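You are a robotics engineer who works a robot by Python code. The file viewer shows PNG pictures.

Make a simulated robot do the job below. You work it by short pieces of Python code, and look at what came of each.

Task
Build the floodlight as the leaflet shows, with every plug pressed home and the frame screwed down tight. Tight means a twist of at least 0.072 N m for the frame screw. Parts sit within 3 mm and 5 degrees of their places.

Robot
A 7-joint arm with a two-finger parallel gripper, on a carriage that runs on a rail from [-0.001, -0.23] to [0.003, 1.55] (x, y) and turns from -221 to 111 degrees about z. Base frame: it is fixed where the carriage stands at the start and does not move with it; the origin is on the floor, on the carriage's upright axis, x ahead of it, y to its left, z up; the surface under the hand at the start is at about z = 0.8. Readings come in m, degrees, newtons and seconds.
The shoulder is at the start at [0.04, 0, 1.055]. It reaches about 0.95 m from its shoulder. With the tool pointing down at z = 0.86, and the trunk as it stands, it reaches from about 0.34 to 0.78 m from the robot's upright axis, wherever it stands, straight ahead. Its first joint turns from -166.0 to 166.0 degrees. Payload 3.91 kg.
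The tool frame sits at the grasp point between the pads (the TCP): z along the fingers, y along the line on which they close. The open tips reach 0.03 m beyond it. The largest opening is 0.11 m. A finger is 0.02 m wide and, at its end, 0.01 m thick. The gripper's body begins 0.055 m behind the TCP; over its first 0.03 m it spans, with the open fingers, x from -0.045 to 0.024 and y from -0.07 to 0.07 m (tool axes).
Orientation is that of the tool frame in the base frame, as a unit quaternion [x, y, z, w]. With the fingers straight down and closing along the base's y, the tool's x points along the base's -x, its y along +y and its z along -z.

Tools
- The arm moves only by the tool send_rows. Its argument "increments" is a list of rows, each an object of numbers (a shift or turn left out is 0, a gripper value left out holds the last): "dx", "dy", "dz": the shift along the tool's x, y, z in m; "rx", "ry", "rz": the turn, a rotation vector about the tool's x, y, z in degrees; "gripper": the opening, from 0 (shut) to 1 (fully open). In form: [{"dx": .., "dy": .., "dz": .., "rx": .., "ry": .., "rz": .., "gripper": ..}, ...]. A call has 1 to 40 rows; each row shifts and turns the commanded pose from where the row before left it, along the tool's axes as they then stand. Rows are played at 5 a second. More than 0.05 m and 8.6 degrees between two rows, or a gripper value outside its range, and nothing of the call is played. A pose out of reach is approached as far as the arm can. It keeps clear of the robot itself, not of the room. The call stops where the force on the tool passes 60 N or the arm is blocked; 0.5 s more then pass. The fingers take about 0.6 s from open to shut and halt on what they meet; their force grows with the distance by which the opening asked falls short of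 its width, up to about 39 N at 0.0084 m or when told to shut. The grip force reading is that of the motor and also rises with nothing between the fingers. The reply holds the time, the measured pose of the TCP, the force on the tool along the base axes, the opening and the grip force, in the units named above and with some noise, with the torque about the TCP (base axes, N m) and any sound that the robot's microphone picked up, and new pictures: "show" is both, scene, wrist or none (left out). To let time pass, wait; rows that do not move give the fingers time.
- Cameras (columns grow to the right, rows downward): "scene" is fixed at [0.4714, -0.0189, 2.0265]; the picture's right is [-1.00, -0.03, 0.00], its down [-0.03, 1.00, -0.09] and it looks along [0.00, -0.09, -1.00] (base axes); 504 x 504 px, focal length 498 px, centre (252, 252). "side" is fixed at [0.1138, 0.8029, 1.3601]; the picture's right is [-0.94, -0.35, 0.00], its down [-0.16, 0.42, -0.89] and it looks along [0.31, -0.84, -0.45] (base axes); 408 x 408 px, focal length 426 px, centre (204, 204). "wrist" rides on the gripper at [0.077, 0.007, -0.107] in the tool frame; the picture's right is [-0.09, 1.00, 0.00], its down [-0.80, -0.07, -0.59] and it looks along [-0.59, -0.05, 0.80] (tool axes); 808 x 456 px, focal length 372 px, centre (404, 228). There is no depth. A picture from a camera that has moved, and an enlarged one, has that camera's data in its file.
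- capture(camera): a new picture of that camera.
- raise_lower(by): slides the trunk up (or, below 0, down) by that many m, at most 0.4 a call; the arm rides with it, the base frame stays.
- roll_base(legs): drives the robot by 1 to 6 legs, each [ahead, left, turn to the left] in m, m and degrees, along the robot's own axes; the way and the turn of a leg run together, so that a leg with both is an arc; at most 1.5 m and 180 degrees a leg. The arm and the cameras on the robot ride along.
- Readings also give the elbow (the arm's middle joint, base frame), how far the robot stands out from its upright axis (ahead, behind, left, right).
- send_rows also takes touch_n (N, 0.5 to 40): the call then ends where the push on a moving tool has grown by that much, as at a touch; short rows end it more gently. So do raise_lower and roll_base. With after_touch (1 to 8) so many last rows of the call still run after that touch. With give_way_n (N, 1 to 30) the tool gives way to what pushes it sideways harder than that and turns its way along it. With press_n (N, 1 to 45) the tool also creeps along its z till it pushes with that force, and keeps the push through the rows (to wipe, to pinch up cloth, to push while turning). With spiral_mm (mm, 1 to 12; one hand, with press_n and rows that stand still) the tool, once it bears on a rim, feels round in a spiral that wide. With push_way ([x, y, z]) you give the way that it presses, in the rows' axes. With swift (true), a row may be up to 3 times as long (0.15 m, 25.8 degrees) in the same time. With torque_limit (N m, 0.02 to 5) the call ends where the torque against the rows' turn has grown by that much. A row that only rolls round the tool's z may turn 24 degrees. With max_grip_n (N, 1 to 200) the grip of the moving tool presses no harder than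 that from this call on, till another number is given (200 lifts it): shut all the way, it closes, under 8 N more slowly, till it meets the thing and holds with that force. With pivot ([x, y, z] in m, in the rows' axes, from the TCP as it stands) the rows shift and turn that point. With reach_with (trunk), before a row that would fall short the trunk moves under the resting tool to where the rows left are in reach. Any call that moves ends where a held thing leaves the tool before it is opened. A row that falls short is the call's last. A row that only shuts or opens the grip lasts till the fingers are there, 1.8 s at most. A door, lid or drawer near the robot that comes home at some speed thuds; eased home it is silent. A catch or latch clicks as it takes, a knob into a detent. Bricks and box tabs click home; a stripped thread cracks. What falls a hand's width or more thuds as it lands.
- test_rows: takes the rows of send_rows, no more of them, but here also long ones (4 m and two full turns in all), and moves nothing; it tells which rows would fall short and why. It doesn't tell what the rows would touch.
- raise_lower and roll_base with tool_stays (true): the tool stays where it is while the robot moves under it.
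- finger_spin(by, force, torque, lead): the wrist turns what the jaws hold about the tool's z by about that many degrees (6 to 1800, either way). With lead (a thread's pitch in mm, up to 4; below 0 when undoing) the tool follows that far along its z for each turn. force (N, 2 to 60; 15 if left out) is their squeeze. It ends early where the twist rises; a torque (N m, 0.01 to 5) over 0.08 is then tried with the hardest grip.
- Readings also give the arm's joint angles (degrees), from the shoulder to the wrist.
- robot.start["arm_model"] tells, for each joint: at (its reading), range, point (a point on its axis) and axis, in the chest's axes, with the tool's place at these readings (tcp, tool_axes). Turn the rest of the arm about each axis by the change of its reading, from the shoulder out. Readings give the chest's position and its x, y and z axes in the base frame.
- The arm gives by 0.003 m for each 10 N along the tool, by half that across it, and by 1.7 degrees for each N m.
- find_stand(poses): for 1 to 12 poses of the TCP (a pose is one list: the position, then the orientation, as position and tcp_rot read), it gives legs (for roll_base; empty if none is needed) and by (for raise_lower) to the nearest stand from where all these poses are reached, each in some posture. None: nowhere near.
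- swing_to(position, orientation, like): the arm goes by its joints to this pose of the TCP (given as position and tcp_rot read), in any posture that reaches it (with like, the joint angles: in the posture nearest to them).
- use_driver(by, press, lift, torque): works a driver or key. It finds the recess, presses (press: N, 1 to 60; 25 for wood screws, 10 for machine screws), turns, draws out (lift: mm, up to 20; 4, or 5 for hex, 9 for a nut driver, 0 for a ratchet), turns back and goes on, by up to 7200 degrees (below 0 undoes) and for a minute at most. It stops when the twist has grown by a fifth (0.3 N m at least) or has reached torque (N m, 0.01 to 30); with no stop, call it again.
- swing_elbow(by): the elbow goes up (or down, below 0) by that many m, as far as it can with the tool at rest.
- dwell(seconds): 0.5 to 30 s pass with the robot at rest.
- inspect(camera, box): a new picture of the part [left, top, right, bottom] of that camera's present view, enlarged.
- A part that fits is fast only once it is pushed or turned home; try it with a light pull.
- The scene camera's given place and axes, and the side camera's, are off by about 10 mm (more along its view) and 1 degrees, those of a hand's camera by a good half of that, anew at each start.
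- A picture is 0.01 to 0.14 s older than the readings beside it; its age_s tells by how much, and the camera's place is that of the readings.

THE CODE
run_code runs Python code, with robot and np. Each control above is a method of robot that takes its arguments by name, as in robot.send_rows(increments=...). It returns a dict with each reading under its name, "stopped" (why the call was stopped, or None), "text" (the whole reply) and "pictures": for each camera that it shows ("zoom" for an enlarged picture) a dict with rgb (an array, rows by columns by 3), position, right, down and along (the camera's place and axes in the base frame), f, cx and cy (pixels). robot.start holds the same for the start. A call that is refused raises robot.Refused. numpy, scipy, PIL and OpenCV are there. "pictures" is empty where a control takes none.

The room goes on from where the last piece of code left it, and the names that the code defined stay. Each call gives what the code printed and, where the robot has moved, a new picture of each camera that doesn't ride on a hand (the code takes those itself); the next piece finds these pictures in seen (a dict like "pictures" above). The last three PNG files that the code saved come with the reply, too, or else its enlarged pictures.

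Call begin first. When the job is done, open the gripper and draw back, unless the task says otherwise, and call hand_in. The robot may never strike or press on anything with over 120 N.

Request:
begin()

```text
The code runs in /workdir/runs/start0.
time: 0.0
position: [0.4005, -0.4135, 1.0994]
tcp_rot: [0.0, 1.0, -0.001, 0.001]
ft_force: [-0.6, 0.4, -0.4]
moment: [-0.03, 0.02, 0.02]
grip_width: 0.1101
finger_force: 0.0
joint angles: [65.0, 26.5, 22.9, 83.6, -10.5, 72.1, -41.0]
elbow: [0.1374, -0.1788, 1.3808]
trunk travel left (down, up): [-0.5, 0.09]
robot x, y, heading: [0.0016, 0.0008, 0.2]
stands out: [0.456, 0.209, 1.76, 0.483]
chest position: [-0.0006, -0.0009, 1.0548]
chest axes: [[1.0, 0.0, 0.0], [0.0, 1.0, 0.0], [0.0, 0.0, 1.0]]
at 0 s; pictures: scene, side
```

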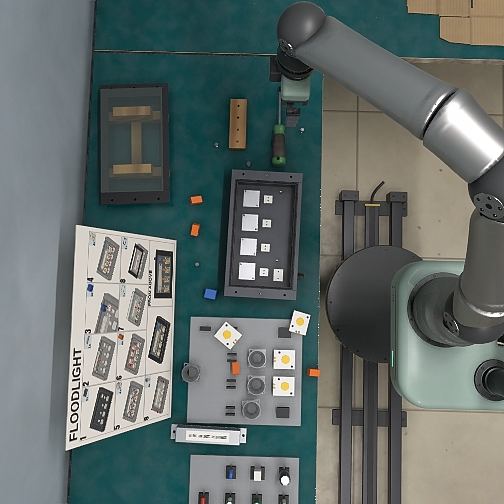

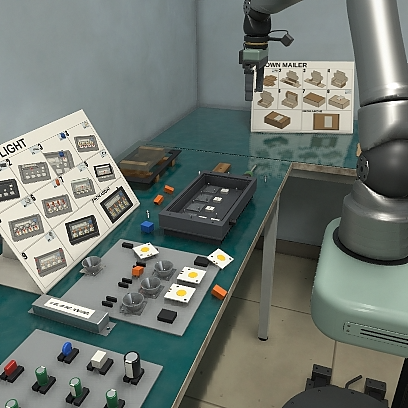

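```python
from PIL import Image
import json
print({k:(v if k not in('pictures',) else None) for k,v in robot.start.items()})
def save(p,name):
    Image.fromarray(np.asarray(p['rgb']).astype(np.uint8)).save(name)
r=robot.inspect(camera='side',box=[0,100,150,300]); 
print(r['text'])
p=r['pictures']['zoom']; print(p['rgb'].shape); save(p,'a.png')
r=robot.inspect(camera='scene',box=[60,220,190,455]); save(r['pictures']['zoom'],'b.png')
r=robot.capture(camera='wrist'); save(r['pictures']['wrist'],'c.png'); print({k:v for k,v in r['pictures']['wrist'].items() if k!='rgb'})
```

```text
{'stopped': None, 'text': 'time: 0.0\nposition: [0.4005, -0.4135, 1.0994]\ntcp_rot: [0.0, 1.0, -0.001, 0.001]\nft_force: [-0.6, 0.4, -0.4]\nmoment: [-0.03, 0.02, 0.02]\ngrip_width: 0.1101\nfinger_force: 0.0\njoint angles: [65.0, 26.5, 22.9, 83.6, -10.5, 72.1, -41.0]\nelbow: [0.1374, -0.1788, 1.3808]\ntrunk travel left (down, up): [-0.5, 0.09]\nrobot x, y, heading: [0.0016, 0.0008, 0.2]\nstands out: [0.456, 0.209, 1.76, 0.483]\nchest position: [-0.0006, -0.0009, 1.0548]\nchest axes: [[1.0, 0.0, 0.0], [0.0, 1.0, 0.0], [0.0, 0.0, 1.0]]', 'time': 0.0, 'position': [0.4005, -0.4135, 1.0994], 'tcp_rot': [0.0, 1.0, -0.001, 0.001], 'ft_force': [-0.6, 0.4, -0.4], 'moment': [-0.03, 0.02, 0.02], 'grip_width': 0.1101, 'finger_force': 0.0, 'joint angles': [65.0, 26.5, 22.9, 83.6, -10.5, 72.1, -41.0], 'elbow': [0.1374, -0.1788, 1.3808], 'trunk travel left (down, up)': [-0.5, 0.09], 'robot x, y, heading': [0.0016, 0.0008, 0.2], 'stands out': [0.456, 0.209, 1.76, 0.483], 'chest position': [-0.0006, -0.0009, 1.0548], 'chest axes': [[1.0, 0.0, 0.0], [0.0, 1.0, 0.0], [0.0, 0.0, 1.0]], 'pictures': None, 'arm_model': {'at': [64.96, 26.49, 22.92, 83.56, -10.52, 72.07, -40.96], 'range': [[-164.0, 164.0], [-84.0, 118.0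], [-147.0, 147.0], [2.0, 147.0], [-164.0, 164.0], [-115.0, 115.0], [-172.0, 172.0]], 'point': [[0.04, 0.0, -0.16], [0.04, 0.0, 0.0], [0.0615, -0.0461, 0.102], [0.1383, -0.1756, 0.3246], [0.2251, -0.2602, 0.3245], [0.401, -0.4129, 0.2491], [0.401, -0.4128, 0.1791]], 'axis': [[0.0, 0.0, -1.0], [0.906, 0.4232, 0.0], [0.1888, -0.4042, 0.895], [0.687, 0.7056, 0.1737], [0.7184, -0.6238, -0.3079], [0.6556, 0.7551, 0.0], [0.0, 0.0001, -1.0]], 'slides': [False, False, False, False, False, False, False], 'tcp': [0.401, -0.4128, 0.0441], 'tool_axes': [[-1.0, 0.0001, 0.0], [0.0001, 1.0, 0.0001], [0.0, 0.0001, -1.0]]}}
2.04 times; it has an f, cx and cy of its own
(408, 408, 3)
{'position': array([ 0.3228, -0.4068,  1.2068]), 'right': array([ 8.93e-02,  9.96e-01, -1.00e-04]), 'down': array([ 0.8022, -0.0719,  0.5928]), 'along': array([ 0.5904, -0.053 , -0.8054]), 'f': 371.9, 'cx': 404.0, 'cy': 228.0, 'age_s': 0.037}
at 0 s; pictures: a.png, b.png, c.png
```

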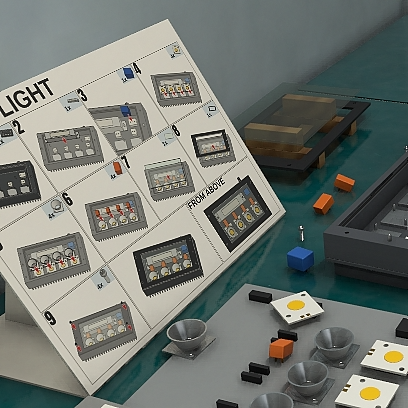

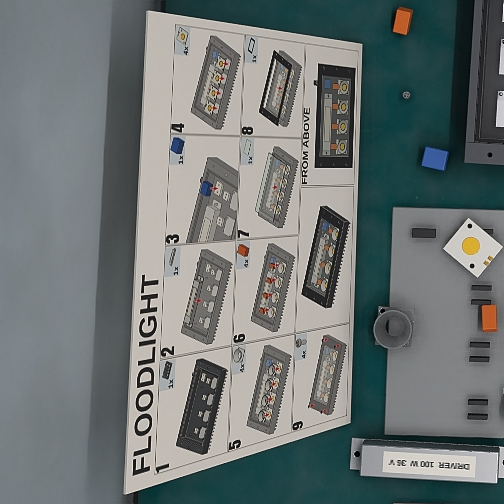

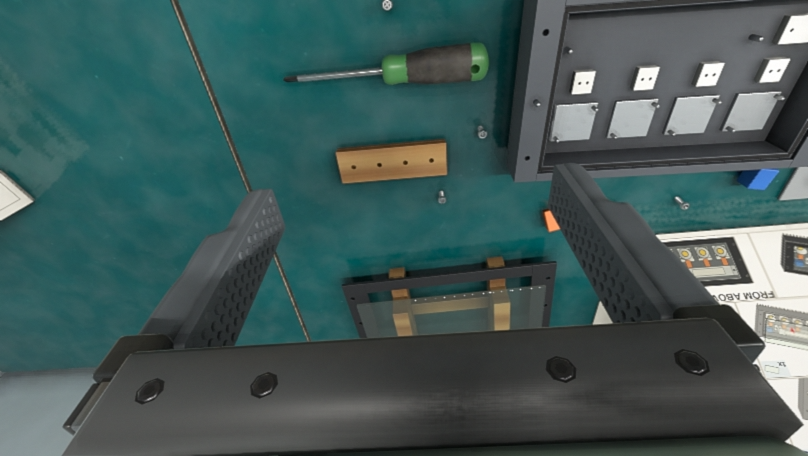

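```python
def zoom(cam,box,name):
    r=robot.inspect(camera=cam,box=list(box)); p=r['pictures']['zoom']; save(p,name); return p
zoom('scene',[200,160,340,300],'a.png')
zoom('scene',[170,300,330,460],'b.png')
zoom('scene',[90,70,330,250],'c.png')
```

```text
at 0 s; pictures: a.png, b.png, c.png
```

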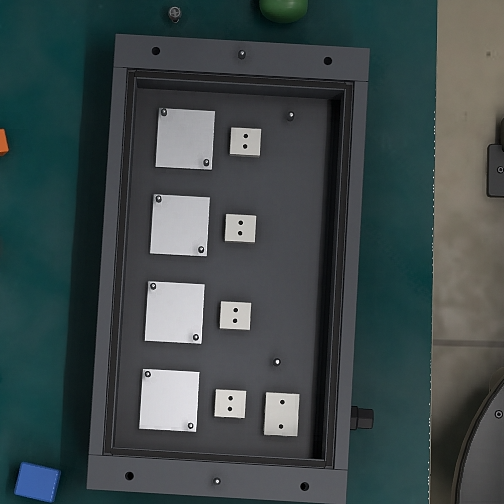

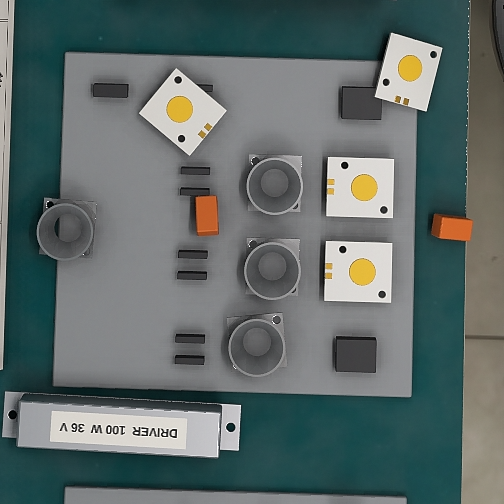

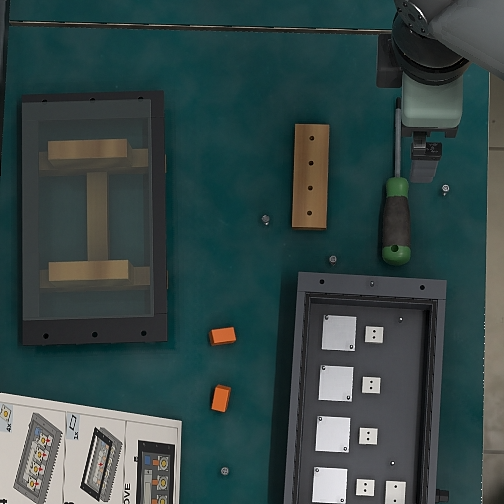

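```python
from scipy.spatial.transform import Rotation as Rot
import cv2, pickle, os
S={'last':robot.start}
def upd(r):
    if 'position' in r: S['last']=r
    return r
def pose(r=None):
    r=r or S['last']
    return np.array(r['position'],float), Rot.from_quat(r['tcp_rot']).as_matrix()
R0=np.diag([-1.,1,-1])
def Rz(a): return Rot.from_euler('z',a,degrees=True).as_matrix()
def Ry(a): return Rot.from_euler('y',a,degrees=True).as_matrix()
def Rx(a): return Rot.from_euler('x',a,degrees=True).as_matrix()
def down(yaw=0,tilt=0): return Rz(yaw)@Ry(-tilt)@R0   # tilt>0: fingers point forward (+x at yaw 0)
def mkrows(p0,Ra,p1,Rb,step=0.04,ang=8,grip=None):
    p1=np.array(p1,float)
    rv=Rot.from_matrix(Ra.T@Rb).as_rotvec()
    n=int(max(1,np.ceil(np.linalg.norm(p1-p0)/step),np.ceil(np.degrees(np.linalg.norm(rv))/ang)))
    rows=[];R=Ra.copy();dR=Rot.from_rotvec(rv/n).as_matrix();d=np.degrees(rv/n)
    for i in range(n):
        t=R.T@((p1-p0)/n)
        row=dict(dx=float(t[0]),dy=float(t[1]),dz=float(t[2]),rx=float(d[0]),ry=float(d[1]),rz=float(d[2]))
        if grip is not None: row['gripper']=float(grip)
        rows.append(row);R=R@dR
    return rows
def st(r=None):
    r=r or S['last']
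    p,R=pose(r)
    e=Rot.from_matrix(R@R0.T).as_euler('ZYX',degrees=True)
    print('t',r['time'],'p',np.round(p,4),'ypr',np.round(e,1),'F',r['ft_force'],'M',r['moment'],'w',r['grip_width'],'ff',r['finger_force'],'stop',r['stopped'])
    extra=[l for l in r['text'].split('\n') if l.split(':')[0] not in ('time','position','tcp_rot','ft_force','moment','grip_width','finger_force','joint angles','elbow','trunk travel left (down, up)','robot x, y, heading','stands out','chest position','chest axes')]
    if extra: print('   ',extra)
def send(rows,**kw):
    return upd(robot.send_rows(increments=rows,**kw))
def move(p1,R1=None,step=0.04,ang=8,grip=None,quiet=False,**kw):
    p0,Ra=pose()
    if R1 is None: R1=Ra
    rows=mkrows(p0,Ra,p1,R1,step,ang,grip)
    for i in range(0,len(rows),40):
        r=send(rows[i:i+40],**kw)
        if r['stopped']: break
    if not quiet or r['stopped']: st(r)
    return r
def test(p1,R1):
    p0,Ra=pose()
    r=robot.test_rows(increments=mkrows(p0,Ra,p1,R1)[:40]); print(r['text']); return r
PICS={}
def cap(name,cam='wrist',show=True):
    r=robot.capture(camera=cam); p=dict(r['pictures'][cam]); 
    p['tp'],p['tR']=pose(); p['cam']=cam
    PICS[name]=p
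    if show: save(p,name+'.png')
    return p
test([0.5,0.07,1.1],down(0,10))
r=move([0.5,0.07,1.1],down(0,10))
print(r['text'])
p=cap('lf0')
print({k:v for k,v in p.items() if k!='rgb'})
print(robot.capture(camera='wrist').keys())
```

```text
every row is in reach
t 3.1 p [0.5003 0.0709 1.1002] ypr [-0.1 -9.6  0. ] F [0.6, 0.7, 0.8] M [0.02, 0.0, 0.02] w 0.1101 ff 0.0 stop None
    ["joints allow a turn about the tool's z of: [160.0, -230.0]"]
time: 3.1
position: [0.5003, 0.0709, 1.1002]
tcp_rot: [0.001, 0.996, 0.0, 0.084]
ft_force: [0.6, 0.7, 0.8]
moment: [0.02, 0.0, 0.02]
grip_width: 0.1101
finger_force: 0.0
joint angles: [28.6, 10.8, 42.9, 107.7, -11.6, 55.4, 19.1]
elbow: [0.1382, -0.0242, 1.424]
joints allow a turn about the tool's z of: [160.0, -230.0]
trunk travel left (down, up): [-0.5, 0.09]
robot x, y, heading: [0.0016, 0.0008, 0.2]
stands out: [0.535, 0.209, 1.76, 0.44]
chest position: [-0.0006, -0.0011, 1.0547]
chest axes: [[1.0, -0.0001, 0.0], [0.0001, 1.0, 0.0001], [0.0, -0.0001, 1.0]]
{'position': array([0.4057, 0.078 , 1.1925]), 'right': array([0.0903, 0.9958, 0.0143]), 'down': array([ 0.6893, -0.0728,  0.7208]), 'along': array([ 0.7188, -0.0552, -0.693 ]), 'f': 371.9, 'cx': 404.0, 'cy': 228.0, 'age_s': 0.046, 'tp': array([0.5003, 0.0709, 1.1002]), 'tR': array([[-9.85872904e-01,  1.99384830e-03,  1.67483257e-01],
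       [ 1.99384830e-03,  9.99997998e-01, -1.68155881e-04],
       [-1.67483257e-01,  1.68155881e-04, -9.85874906e-01]]), 'cam': 'wrist'}
dict_keys(['stopped', 'text', 'taken', 'pictures'])
at 3 s; pictures: scene, side, lf0.png
```

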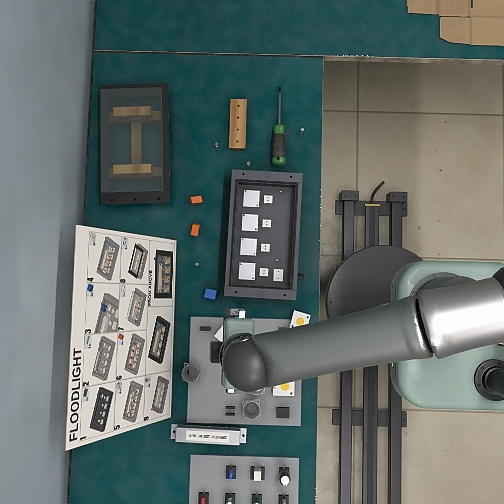

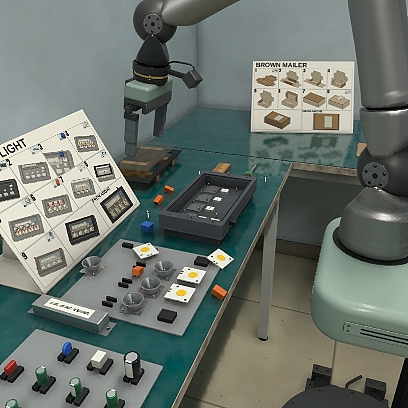

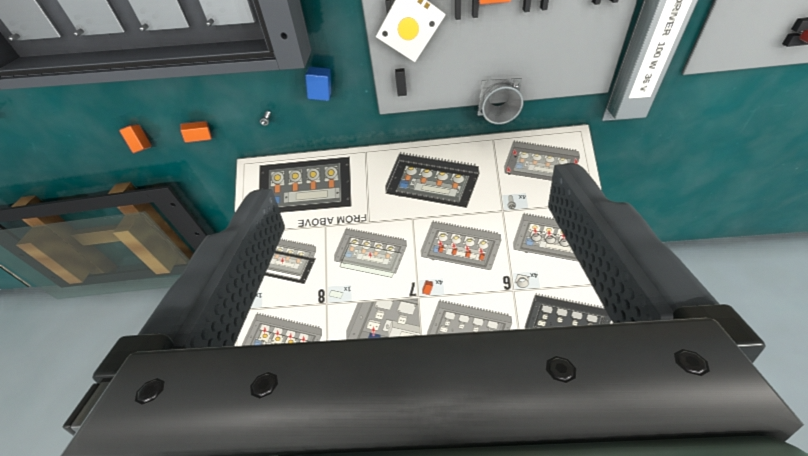

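```python
r=move([0.54,0.07,1.10],down(0,28))
p=cap('lf1')
def wz(box,name,rot=False,cam='wrist'):
    r=robot.inspect(camera=cam,box=[int(b) for b in box]); p=dict(r['pictures']['zoom'])
    p['tp'],p['tR']=pose(); p['cam']=cam
    PICS[name]=p
    im=np.asarray(p['rgb']).astype(np.uint8)
    if rot: im=im[::-1,::-1]
    Image.fromarray(im).save(name+'.png'); return p
p=wz([270,20,560,330],'z',True); print(p['rgb'].shape)
```

```text
t 4.2 p [0.5415 0.0698 1.1011] ypr [  0.2 -28.4   0.3] F [-0.5, 0.1, 0.1] M [0.01, 0.0, -0.02] w 0.1101 ff 0.0 stop None
    ["joints allow a turn about the tool's z of: [150.0, -230.0]"]
(456, 808, 3)
at 4 s; pictures: scene, side, lf1.png, z.png
```

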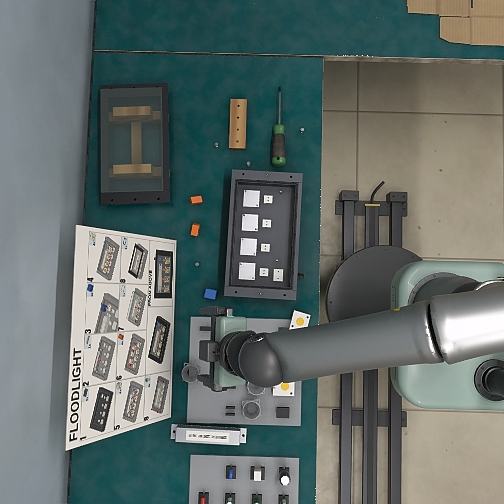

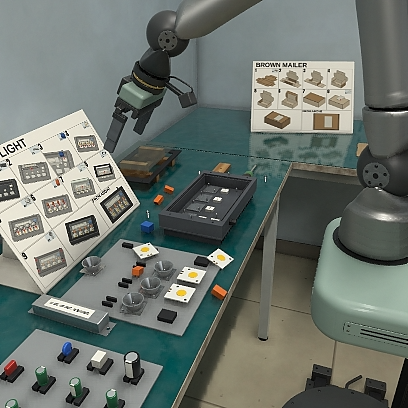

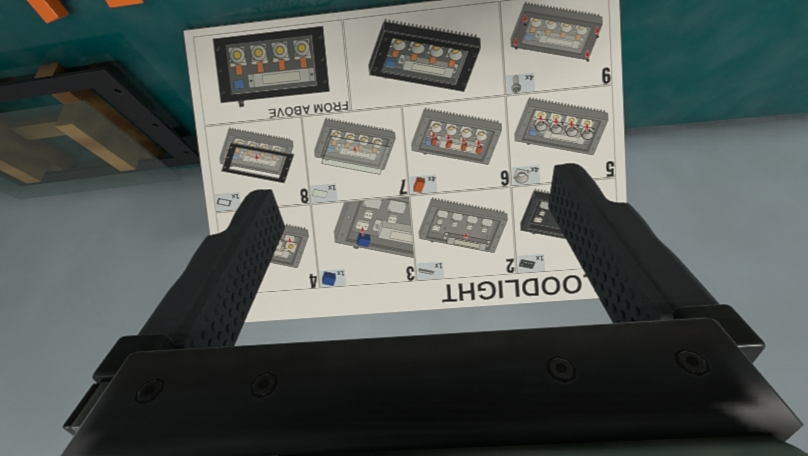

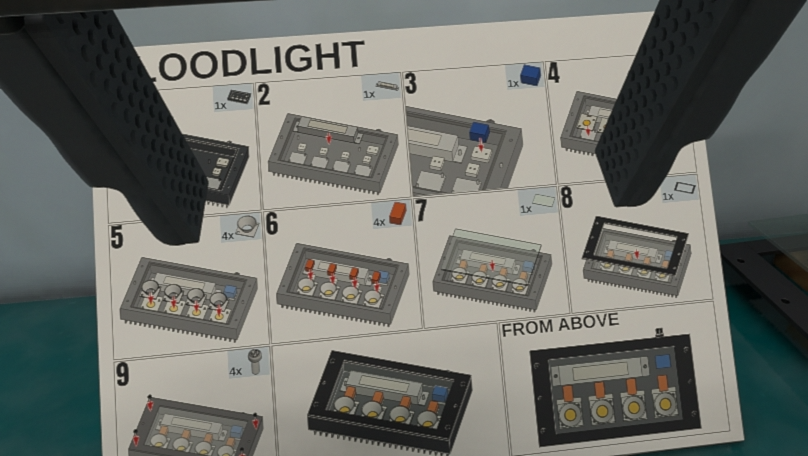

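```python
wz([200,15,350,115],'z1',True)
wz([410,190,520,280],'z2',True)
wz([312,192,420,290],'z3',True)
```

```text
at 4 s; pictures: z1.png, z2.png, z3.png
```

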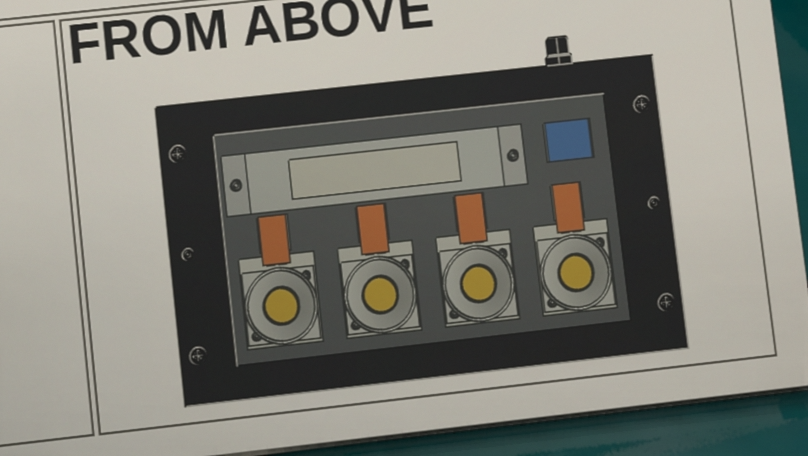

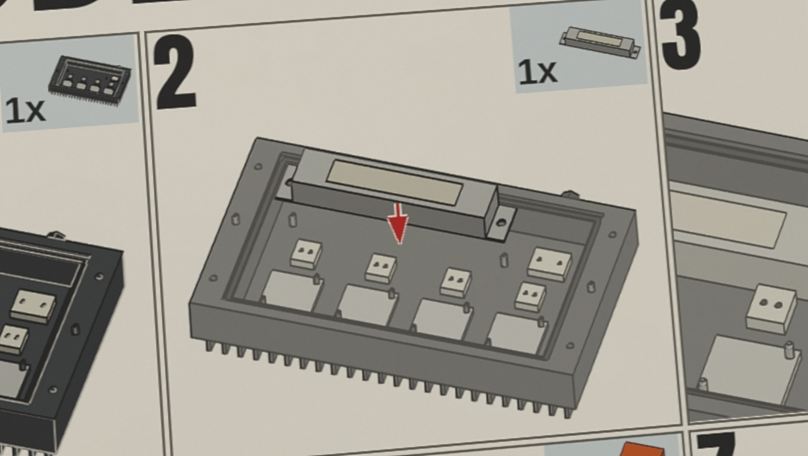

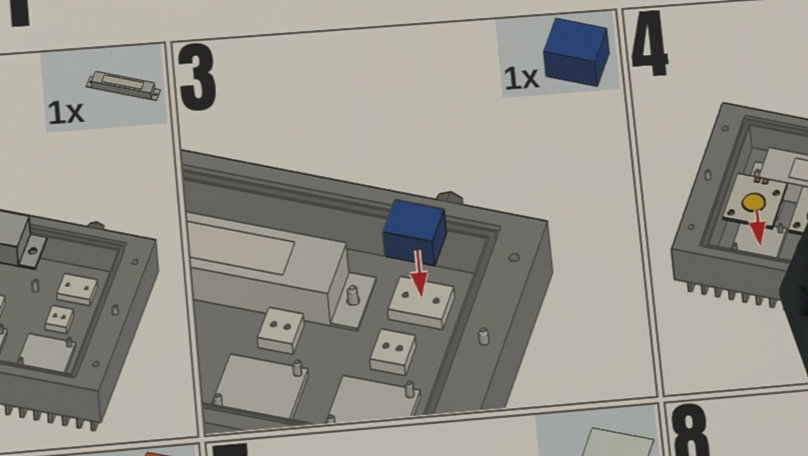

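```python
wz([505,90,615,170],'z1',True)
wz([400,100,510,195],'z2',True)
wz([500,0,615,95],'z3',True)
```

```text
at 4 s; pictures: z1.png, z2.png, z3.png
```

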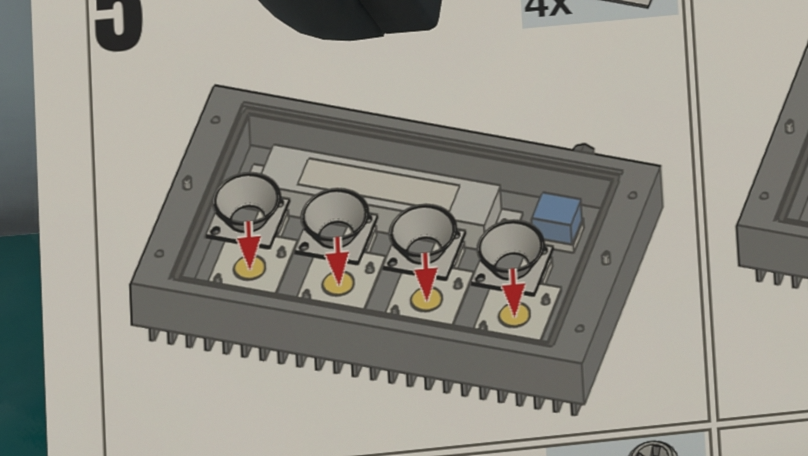

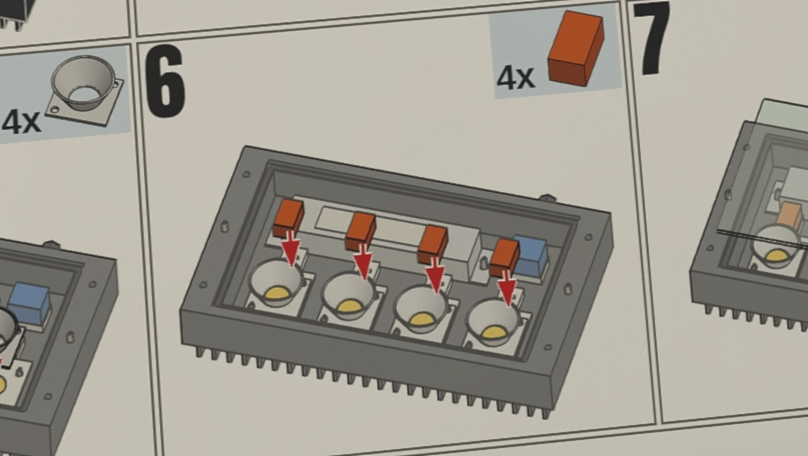

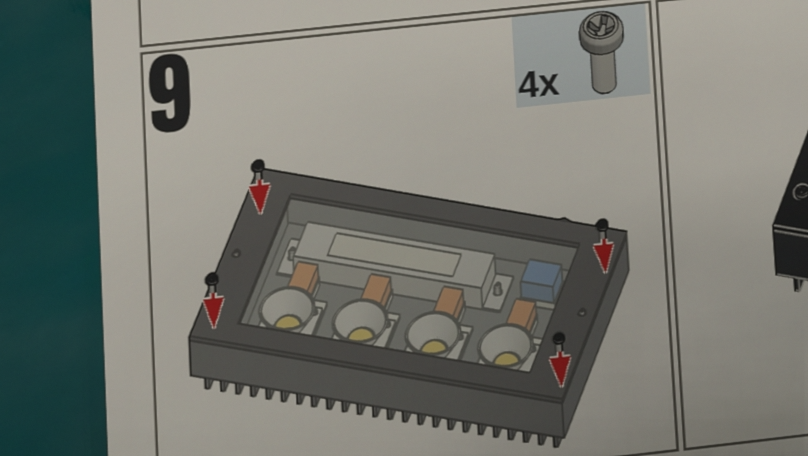

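```python
wz([300,105,410,200],'z1',True)
wz([205,118,310,210],'z2',True)
wz([355,10,495,100],'z3',True)
```

```text
at 4 s; pictures: z1.png, z2.png, z3.png
```

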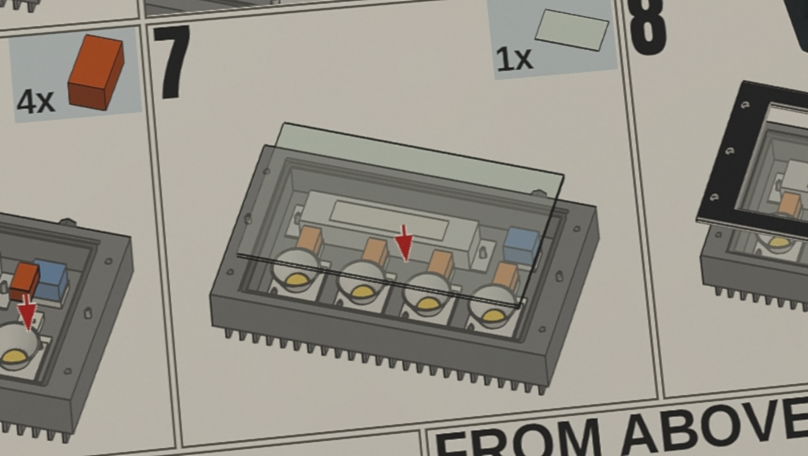

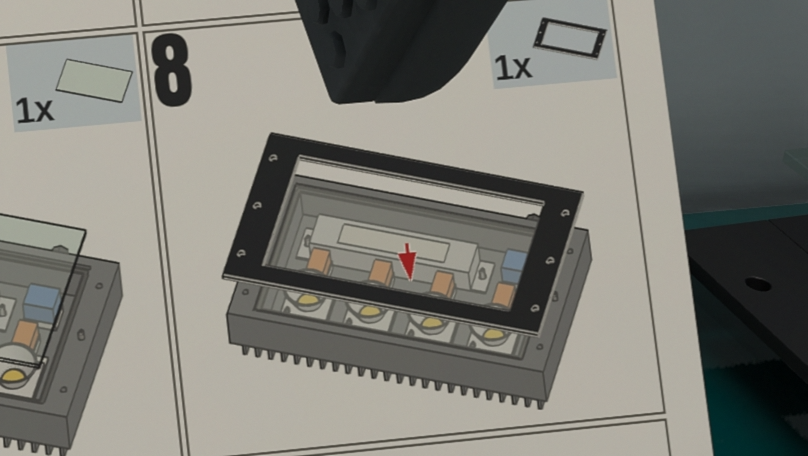

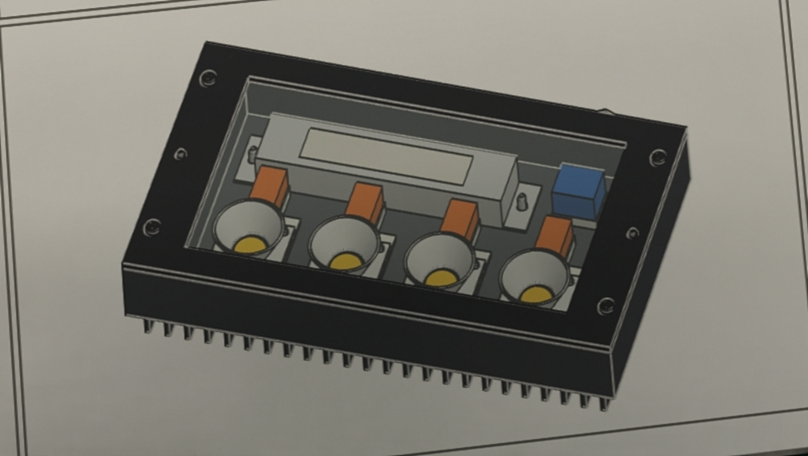

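```python
r=move([0.54,-0.04,1.10],down(0,28))
p=cap('lf2')
```

```text
t 5.3 p [ 0.5383 -0.0394  1.1002] ypr [ -0.1 -27.9  -0.1] F [1.0, 0.2, 0.3] M [0.01, 0.03, 0.02] w 0.1101 ff 0.1 stop None
    ["joints allow a turn about the tool's z of: [180.0, -220.0]"]
at 5 s; pictures: scene, side, lf2.png
```

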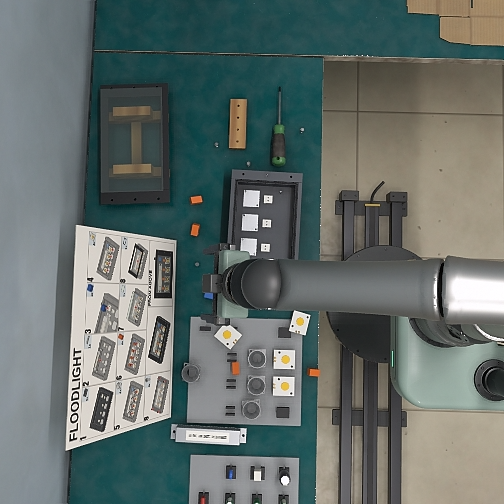

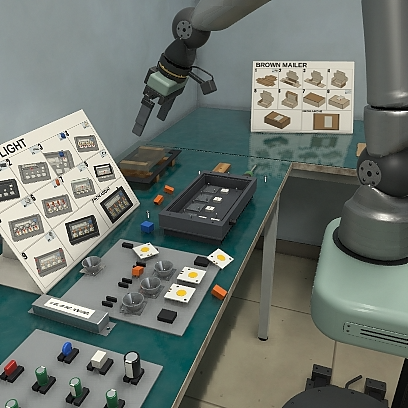

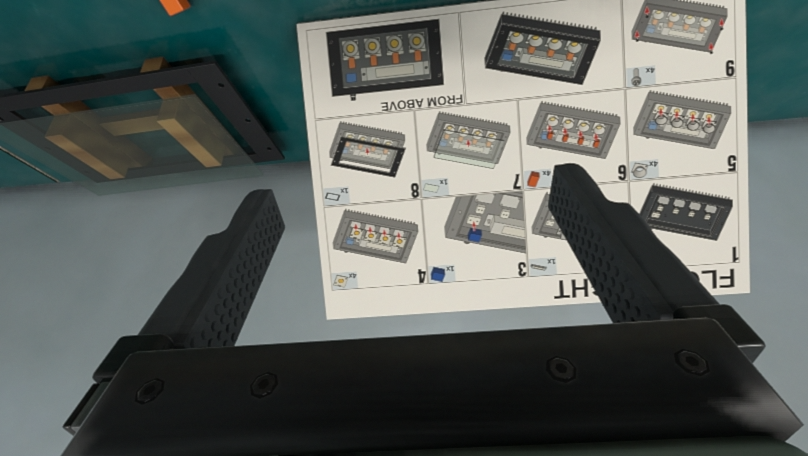

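```python
wz([322,203,430,292],'z1',True)
wz([630,175,745,265],'z2',True)
wz([0,45,290,205],'z3',True)
```

```text
at 5 s; pictures: z1.png, z2.png, z3.png
```

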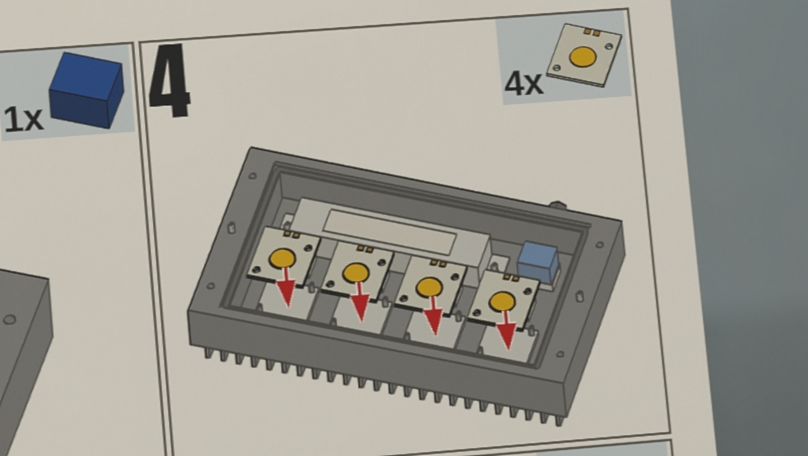

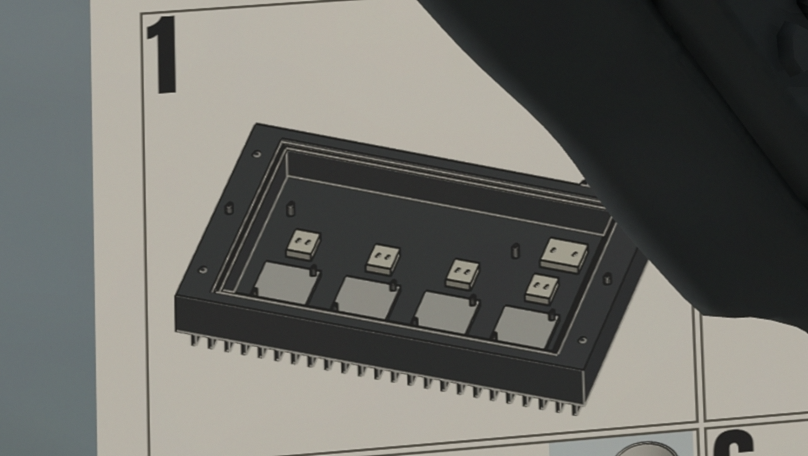

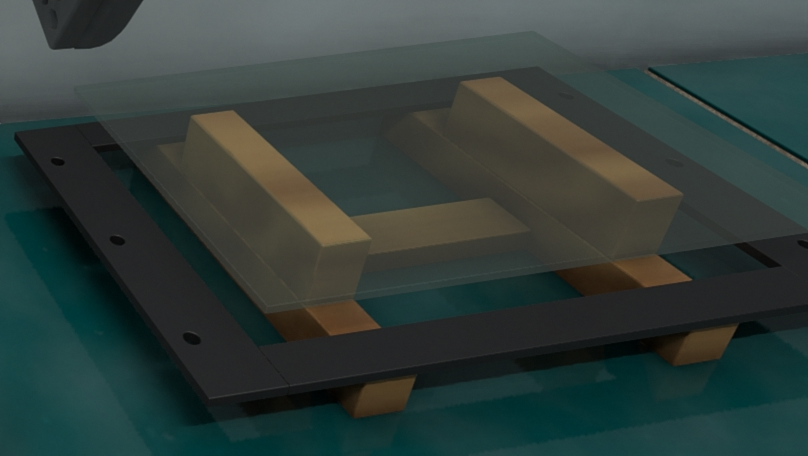

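```python
r=move([0.43,-0.17,1.0],down(0,-15))
p=cap('h0')
for i in range(4):
    q=robot.capture(camera='wrist')['pictures']['wrist']; print(q['position'],q['right'],q['along'])
for i in range(4):
    r=upd(robot.dwell(seconds=0.5)); print(r['position'],r['tcp_rot'],r['ft_force'],r['moment'])
q=robot.capture(camera='wrist')['pictures']['wrist']; print(q['position'],q['right'],q['along'])
```

```text
t 6.9 p [ 0.4297 -0.1714  1.0007] ypr [ 0.1 15.1 -0.3] F [0.4, 0.1, -0.3] M [-0.01, -0.03, -0.01] w 0.1101 ff 0.0 stop None
    ["joints allow a turn about the tool's z of: [190.0, -210.0]"]
[ 0.383  -0.1643  1.1228] [ 0.0848  0.9961 -0.0272] [ 0.3615 -0.0562 -0.9306]
[ 0.383  -0.1643  1.1228] [ 0.0848  0.9961 -0.0272] [ 0.3615 -0.0562 -0.9306]
[ 0.383  -0.1643  1.1228] [ 0.0848  0.9961 -0.0272] [ 0.3615 -0.0562 -0.9306]
[ 0.383  -0.1643  1.1228] [ 0.0848  0.9961 -0.0272] [ 0.3615 -0.0562 -0.9306]
[0.4297, -0.1714, 1.0006] [-0.001, 0.991, -0.003, -0.131] [0.6, -0.7, 0.3] [0.04, -0.02, 0.0]
[0.4297, -0.1713, 1.0006] [-0.002, 0.991, -0.003, -0.131] [-0.4, 0.5, -0.3] [-0.03, 0.0, -0.01]
[0.4297, -0.1713, 1.0007] [-0.001, 0.991, -0.003, -0.131] [-0.1, 0.1, 1.0] [-0.03, -0.01, 0.0]
[0.4297, -0.1713, 1.0006] [-0.001, 0.991, -0.003, -0.131] [-0.1, -0.1, 0.5] [0.03, -0.01, -0.02]
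[ 0.3829 -0.1641  1.1227] [ 0.0844  0.9961 -0.0286] [ 0.3626 -0.0574 -0.9301]
at 9 s; pictures: scene, side, h0.png
```

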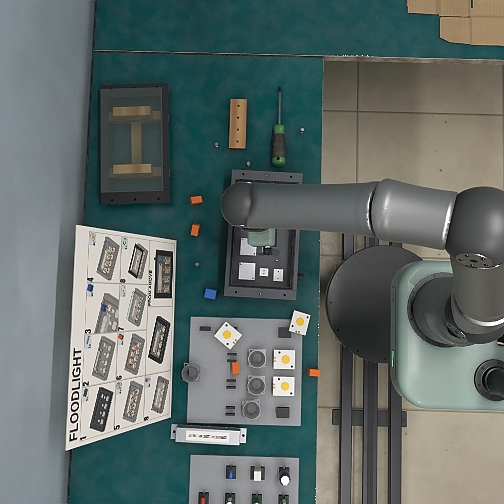

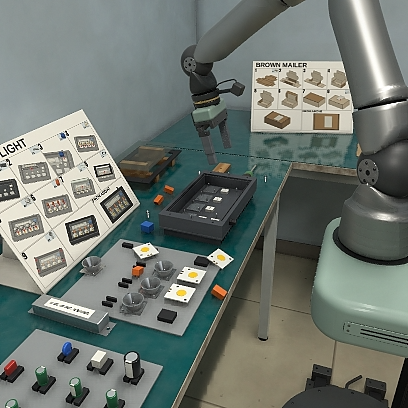

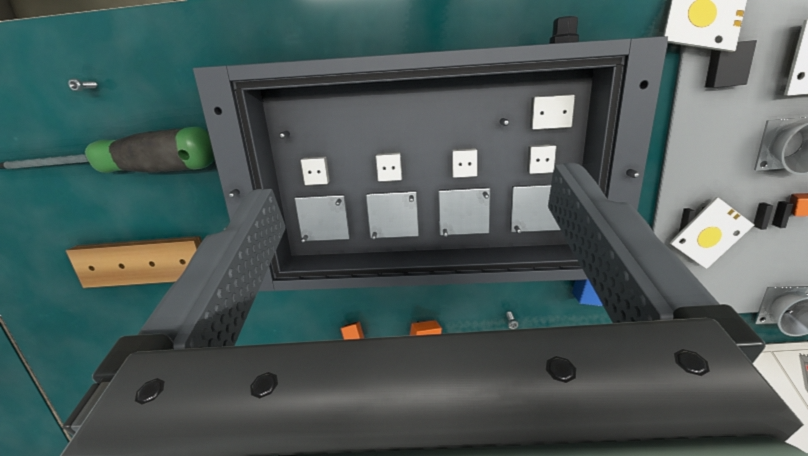

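```python
def camR(p): return np.stack([p['right'],p['down'],p['along']],1)
def orth(M):
    u,s,vt=np.linalg.svd(M); return u@vt
Ms=[PICS[k]['tR'].T@camR(PICS[k]) for k in ('lf0','lf1','lf2','h0')]
RN=orth(sum(Ms)); TN=np.mean([PICS[k]['tR'].T@(PICS[k]['position']-PICS[k]['tp']) for k in ('lf0','lf1','lf2','h0')],0)
print(RN,TN)
HE={'R':RN.copy(),'t':TN.copy()}
def viewpose(target,R,dist,px=(410,120)):
    d=np.array([(px[0]-404)/371.9,(px[1]-228)/371.9,1]); d/=np.linalg.norm(d)
    c=np.array(target)-dist*(R@HE['R']@d)
    return c-R@HE['t']
tg=[0.43,-0.16,0.825]
views=[(0,0,0.28),(45,-15,0.27),(90,-20,0.27),(135,0,0.29),(90,10,0.3),(0,-30,0.26),(-45,0,0.28),(-90,-20,0.27),(-135,0,0.29),(-90,10,0.3),(0,15,0.31),(0,0,0.36)]
for v in views:
    R=down(v[0],v[1]); print(v,np.round(viewpose(tg,R,v[2]),3))
```

```text
[[-0.08892448 -0.80169443 -0.59108246]
 [ 0.99603784 -0.0709636  -0.05359832]
 [ 0.00102413 -0.59350671  0.80482839]] [ 0.07762472  0.0062765  -0.10685555]
(0, 0, 0.28) [ 0.411 -0.162  0.981]
(45, -15, 0.27) [ 0.447 -0.145  0.971]
(90, -20, 0.27) [ 0.432 -0.125  0.968]
(135, 0, 0.29) [ 0.447 -0.175  0.99 ]
(90, 10, 0.3) [ 0.431 -0.216  0.992]
(0, -30, 0.26) [ 0.488 -0.162  0.95 ]
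(-45, 0, 0.28) [ 0.415 -0.148  0.981]
(-90, -20, 0.27) [ 0.428 -0.195  0.968]
(-135, 0, 0.29) [ 0.445 -0.143  0.99 ]
(-90, 10, 0.3) [ 0.429 -0.104  0.992]
(0, 15, 0.31) [ 0.354 -0.161  0.995]
(0, 0, 0.36) [ 0.383 -0.16   1.056]
at 9 s; pictures: none, as the robot has not moved
```

```python
def settle(t=0.5):
    return upd(robot.dwell(seconds=t))
for i,v in enumerate(views):
    R=down(v[0],v[1]); P=viewpose(tg,R,v[2])
    r=move(P,R,step=0.03,ang=7,quiet=True)
    if r['stopped']: break
    r=settle(); print(i,np.round(np.array(r['position'])-P,4),r['joint angles'],r['chest position'],r['elbow'])
    cap('c%d'%i,show=False)
def mosaic(names,fn,cols=2,scale=1.0):
    ims=[np.asarray(PICS[n]['rgb']).astype(np.uint8) if isinstance(n,str) else n for n in names]
    if scale!=1: ims=[cv2.resize(i,None,fx=scale,fy=scale,interpolation=cv2.INTER_AREA) for i in ims]
    while len(ims)%cols: ims.append(np.zeros_like(ims[0]))
    Image.fromarray(np.vstack([np.hstack(ims[i:i+cols]) for i in range(0,len(ims),cols)])).save(fn)
mosaic(['c%d'%i for i in range(12)],'m.png',3,0.6)
```

```text
0 [-0.      0.0005 -0.0014] [51.6, 15.6, 31.6, 122.0, -11.3, 45.3, -12.5] [-0.0006, -0.0009, 1.0551] [0.1392, -0.0919, 1.4135]
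1 [0.0018 0.0007 0.0021] [43.1, 25.6, 36.0, 112.9, -31.5, 59.7, -34.1] [-0.0006, -0.0009, 1.0548] [0.1936, -0.1147, 1.385]
2 [-0.0026 -0.0005 -0.0005] [45.3, 19.5, 42.4, 125.5, -46.9, 48.4, -60.1] [0.0005, 0.0001, 1.0558] [0.1647, -0.0893, 1.406]
3 [ 0.0019 -0.0003  0.0005] [71.8, 29.8, 60.8, 114.1, -31.7, 55.0, -130.1] [0.0, 0.0003, 1.0556] [0.1329, -0.183, 1.3786]
4 [-0.0001 -0.0013 -0.0018] [74.3, 29.1, 52.4, 110.5, -16.4, 56.1, -105.2] [0.0, 0.0003, 1.0556] [0.1233, -0.191, 1.3764]
5 [-0.0013  0.0004 -0.0008] [30.6, 41.1, 20.9, 89.8, -19.4, 82.4, -2.9] [0.0, 0.0003, 1.056] [0.2843, -0.1292, 1.3215]
6 [ 0.0021 -0.0002 -0.0003] [35.1, 14.0, 15.4, 121.9, -5.2, 44.9, 28.8] [0.0, 0.0003, 1.056] [0.1511, -0.0667, 1.4164]
7 [-0.0013  0.0018  0.0002] [43.5, 24.1, 11.3, 111.2, 14.4, 57.1, 47.8] [0.0, 0.0003, 1.0561] [0.1809, -0.1267, 1.3872]
8 [ 0.0005 -0.0015 -0.0008] [19.1, 15.8, -0.6, 116.7, 0.6, 47.6, 115.1] [0.0, 0.0003, 1.0561] [0.1712, -0.0441, 1.4105]
9 [0.0006 0.0018 0.0019] [13.7, 11.4, 4.3, 123.2, -15.5, 44.9, 91.9] [0.0, 0.0003, 1.0561] [0.1459, -0.0223, 1.4203]
10 [-0.0014 -0.0014 -0.0008] [33.3, 0.2, 1.2, 137.9, 16.5, 30.3, -45.9] [0.0, 0.0003, 1.0561] [0.0746, -0.0171, 1.4344]
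11 [-0.0014 -0.0008  0.0014] [28.9, 3.3, 4.0, 121.0, -0.4, 55.6, -24.5] [0.0, 0.0003, 1.0561] [0.0929, -0.025, 1.4327]
at 38 s; pictures: scene, side, m.png
```

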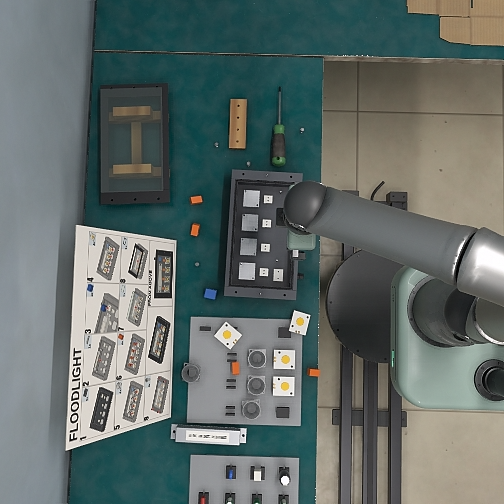

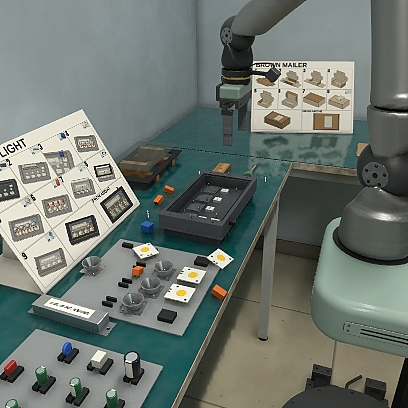

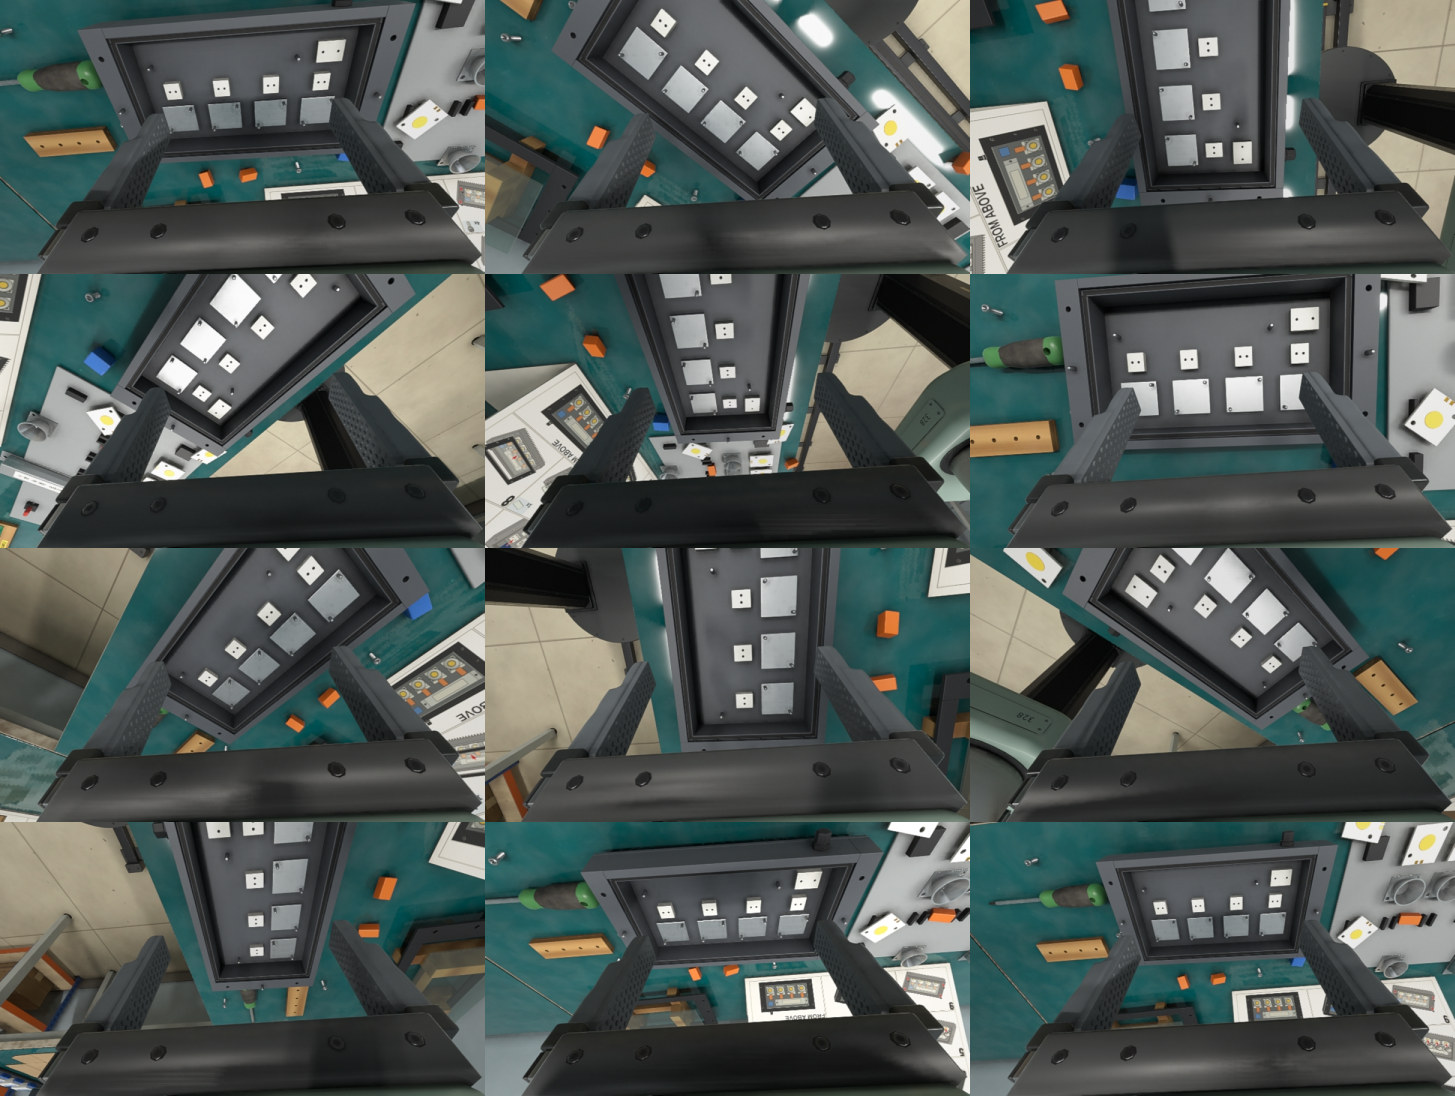

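```python
def toolpose_pic(p):
    # tool pose that belongs to the picture, from its nominal camera data (finer than the quaternion)
    Rt=orth(camR(p))@RN.T
    return np.array(p['position'])-Rt@TN, Rt
def campose(p,he=None):
    if p.get('cam','wrist')!='wrist': return np.array(p['position']),orth(camR(p))
    he=he or HE
    tp,Rt=toolpose_pic(p)
    return tp+Rt@he['t'], Rt@he['R']
def G(p): return PICS[p] if isinstance(p,str) else p
def proj(p,X,he=None):
    p=G(p);c,R=campose(p,he); v=(np.atleast_2d(X)-c)@R
    return np.stack([p['cx']+p['f']*v[:,0]/v[:,2],p['cy']+p['f']*v[:,1]/v[:,2]],1)
def ray(p,uv,he=None):
    p=G(p);c,R=campose(p,he); d=R@np.array([(uv[0]-p['cx'])/p['f'],(uv[1]-p['cy'])/p['f'],1]); return c,d/np.linalg.norm(d)
def onz(p,uv,z):
    c,d=ray(p,uv); return c+d*(z-c[2])/d[2]
def tri(obs):
    A=np.zeros((3,3));b=np.zeros(3)
    for p,uv in obs:
        c,d=ray(p,uv); M=np.eye(3)-np.outer(d,d); A+=M;b+=M@c
    X=np.linalg.solve(A,b)
    res=[np.linalg.norm(np.cross(X-ray(p,uv)[0],ray(p,uv)[1])) for p,uv in obs]
    return X,np.round(np.array(res)*1000,2)
def dots(p):
    im=np.asarray(G(p)['rgb']).astype(np.float32); g=im.min(2)
    cl=cv2.morphologyEx(g,cv2.MORPH_CLOSE,cv2.getStructuringElement(cv2.MORPH_ELLIPSE,(11,11)))
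    bh=cl-g
    m=((bh>70)&(cl>170)).astype(np.uint8)
    n,lab,stt,cen=cv2.connectedComponentsWithStats(m)
    out=[]
    for i in range(1,n):
        if 3<=stt[i,4]<=60 and max(stt[i,2],stt[i,3])<10:
            mm=cv2.dilate((lab==i).astype(np.uint8),np.ones((3,3),np.uint8))>0
            ys,xs=np.nonzero(mm); w=bh[ys,xs]
            out.append([(xs*w).sum()/w.sum()+0.5,(ys*w).sum()/w.sum()+0.5])
    return np.array(out)
for k in ('h0','c5','c0'): print(k,np.round(dots(k),1).tolist())
for k in PICS: 
    if k[0]=='c': print(k,np.round((toolpose_pic(PICS[k])[0]-PICS[k]['tp'])*1000,2), PICS[k]['age_s'])
print(S['last']['text'])
```

```text
h0 [[739.6, 13.1], [737.2, 23.3], [718.7, 39.4], [800.9, 75.8], [542.1, 113.1], [564.8, 111.8], [538.0, 160.2], [547.4, 159.8], [460.4, 164.4], [469.7, 163.9], [384.3, 168.3], [393.4, 167.9], [309.8, 172.2], [318.8, 171.8], [485.2, 194.0], [411.4, 197.2], [338.1, 200.6], [730.8, 212.3], [736.6, 216.6], [736.8, 233.2], [682.5, 241.0], [763.0, 346.5], [800.8, 355.7], [802.6, 424.7], [806.9, 454.5]]
c5 [[781.4, 6.0], [544.7, 75.6], [571.6, 74.0], [544.2, 132.6], [555.7, 132.0], [461.5, 137.2], [450.3, 137.8], [359.1, 142.8], [370.0, 142.2], [270.7, 147.6], [281.1, 147.1], [482.2, 176.7], [391.6, 181.0], [303.3, 185.2], [270.7, 190.2], [794.2, 209.5], [803.0, 215.2], [524.5, 221.6], [433.7, 225.3], [346.4, 228.3], [805.9, 238.0], [738.6, 248.0], [802.2, 443.7]]
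c0 [[563.9, 85.0], [538.5, 86.8], [530.7, 137.3], [540.9, 136.7], [446.8, 142.9], [456.8, 142.2], [364.2, 148.3], [374.1, 147.6], [293.0, 153.0], [283.4, 153.7], [725.9, 180.0], [730.9, 184.1], [727.8, 199.5], [671.9, 207.9], [763.9, 302.1], [571.0, 316.0], [470.2, 323.5], [792.8, 371.3], [796.9, 371.7], [806.2, 440.0], [806.8, 454.6]]
c0 [0.71 0.62 0.52] 0.04
c1 [-1.96 -0.96 -2.04] 0.047
c2 [ 0.54 -0.84 -1.04] 0.021
c3 [-1.98 -0.82 -1.21] 0.029
c4 [-1.44  0.89 -0.46] 0.036
c5 [ 0.29 -1.2   0.86] 0.048
c6 [-0.11  1.44  0.4 ] 0.023
c7 [ 0.65 -1.17 -0.33] 0.03
c8 [ 0.26 -0.09  1.49] 0.038
c9 [ 0.1  -1.2  -1.71] 0.045
c10 [0.62 0.72 0.74] 0.023
c11 [ 0.04  0.55 -1.19] 0.045
time: 38.3
position: [0.3819, -0.1612, 1.0573]
tcp_rot: [0.002, 1.0, -0.001, 0.001]
ft_force: [-0.3, 0.0, -0.3]
mean force: [0.19, -0.14, -0.27]
moment: [0.01, 0.02, 0.01]
grip_width: 0.1101
finger_force: 0.1
joint angles: [28.9, 3.3, 4.0, 121.0, -0.4, 55.6, -24.5]
elbow: [0.0929, -0.025, 1.4327]
trunk travel left (down, up): [-0.5, 0.09]
robot x, y, heading: [0.0016, 0.0008, 0.2]
stands out: [0.439, 0.209, 1.76, 0.44]
chest position: [0.0, 0.0003, 1.0561]
chest axes: [[1.0, 0.0, 0.0], [0.0, 1.0, 0.0], [0.0, 0.0, 1.0]]
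at 38 s; pictures: none, as the robot has not moved
```

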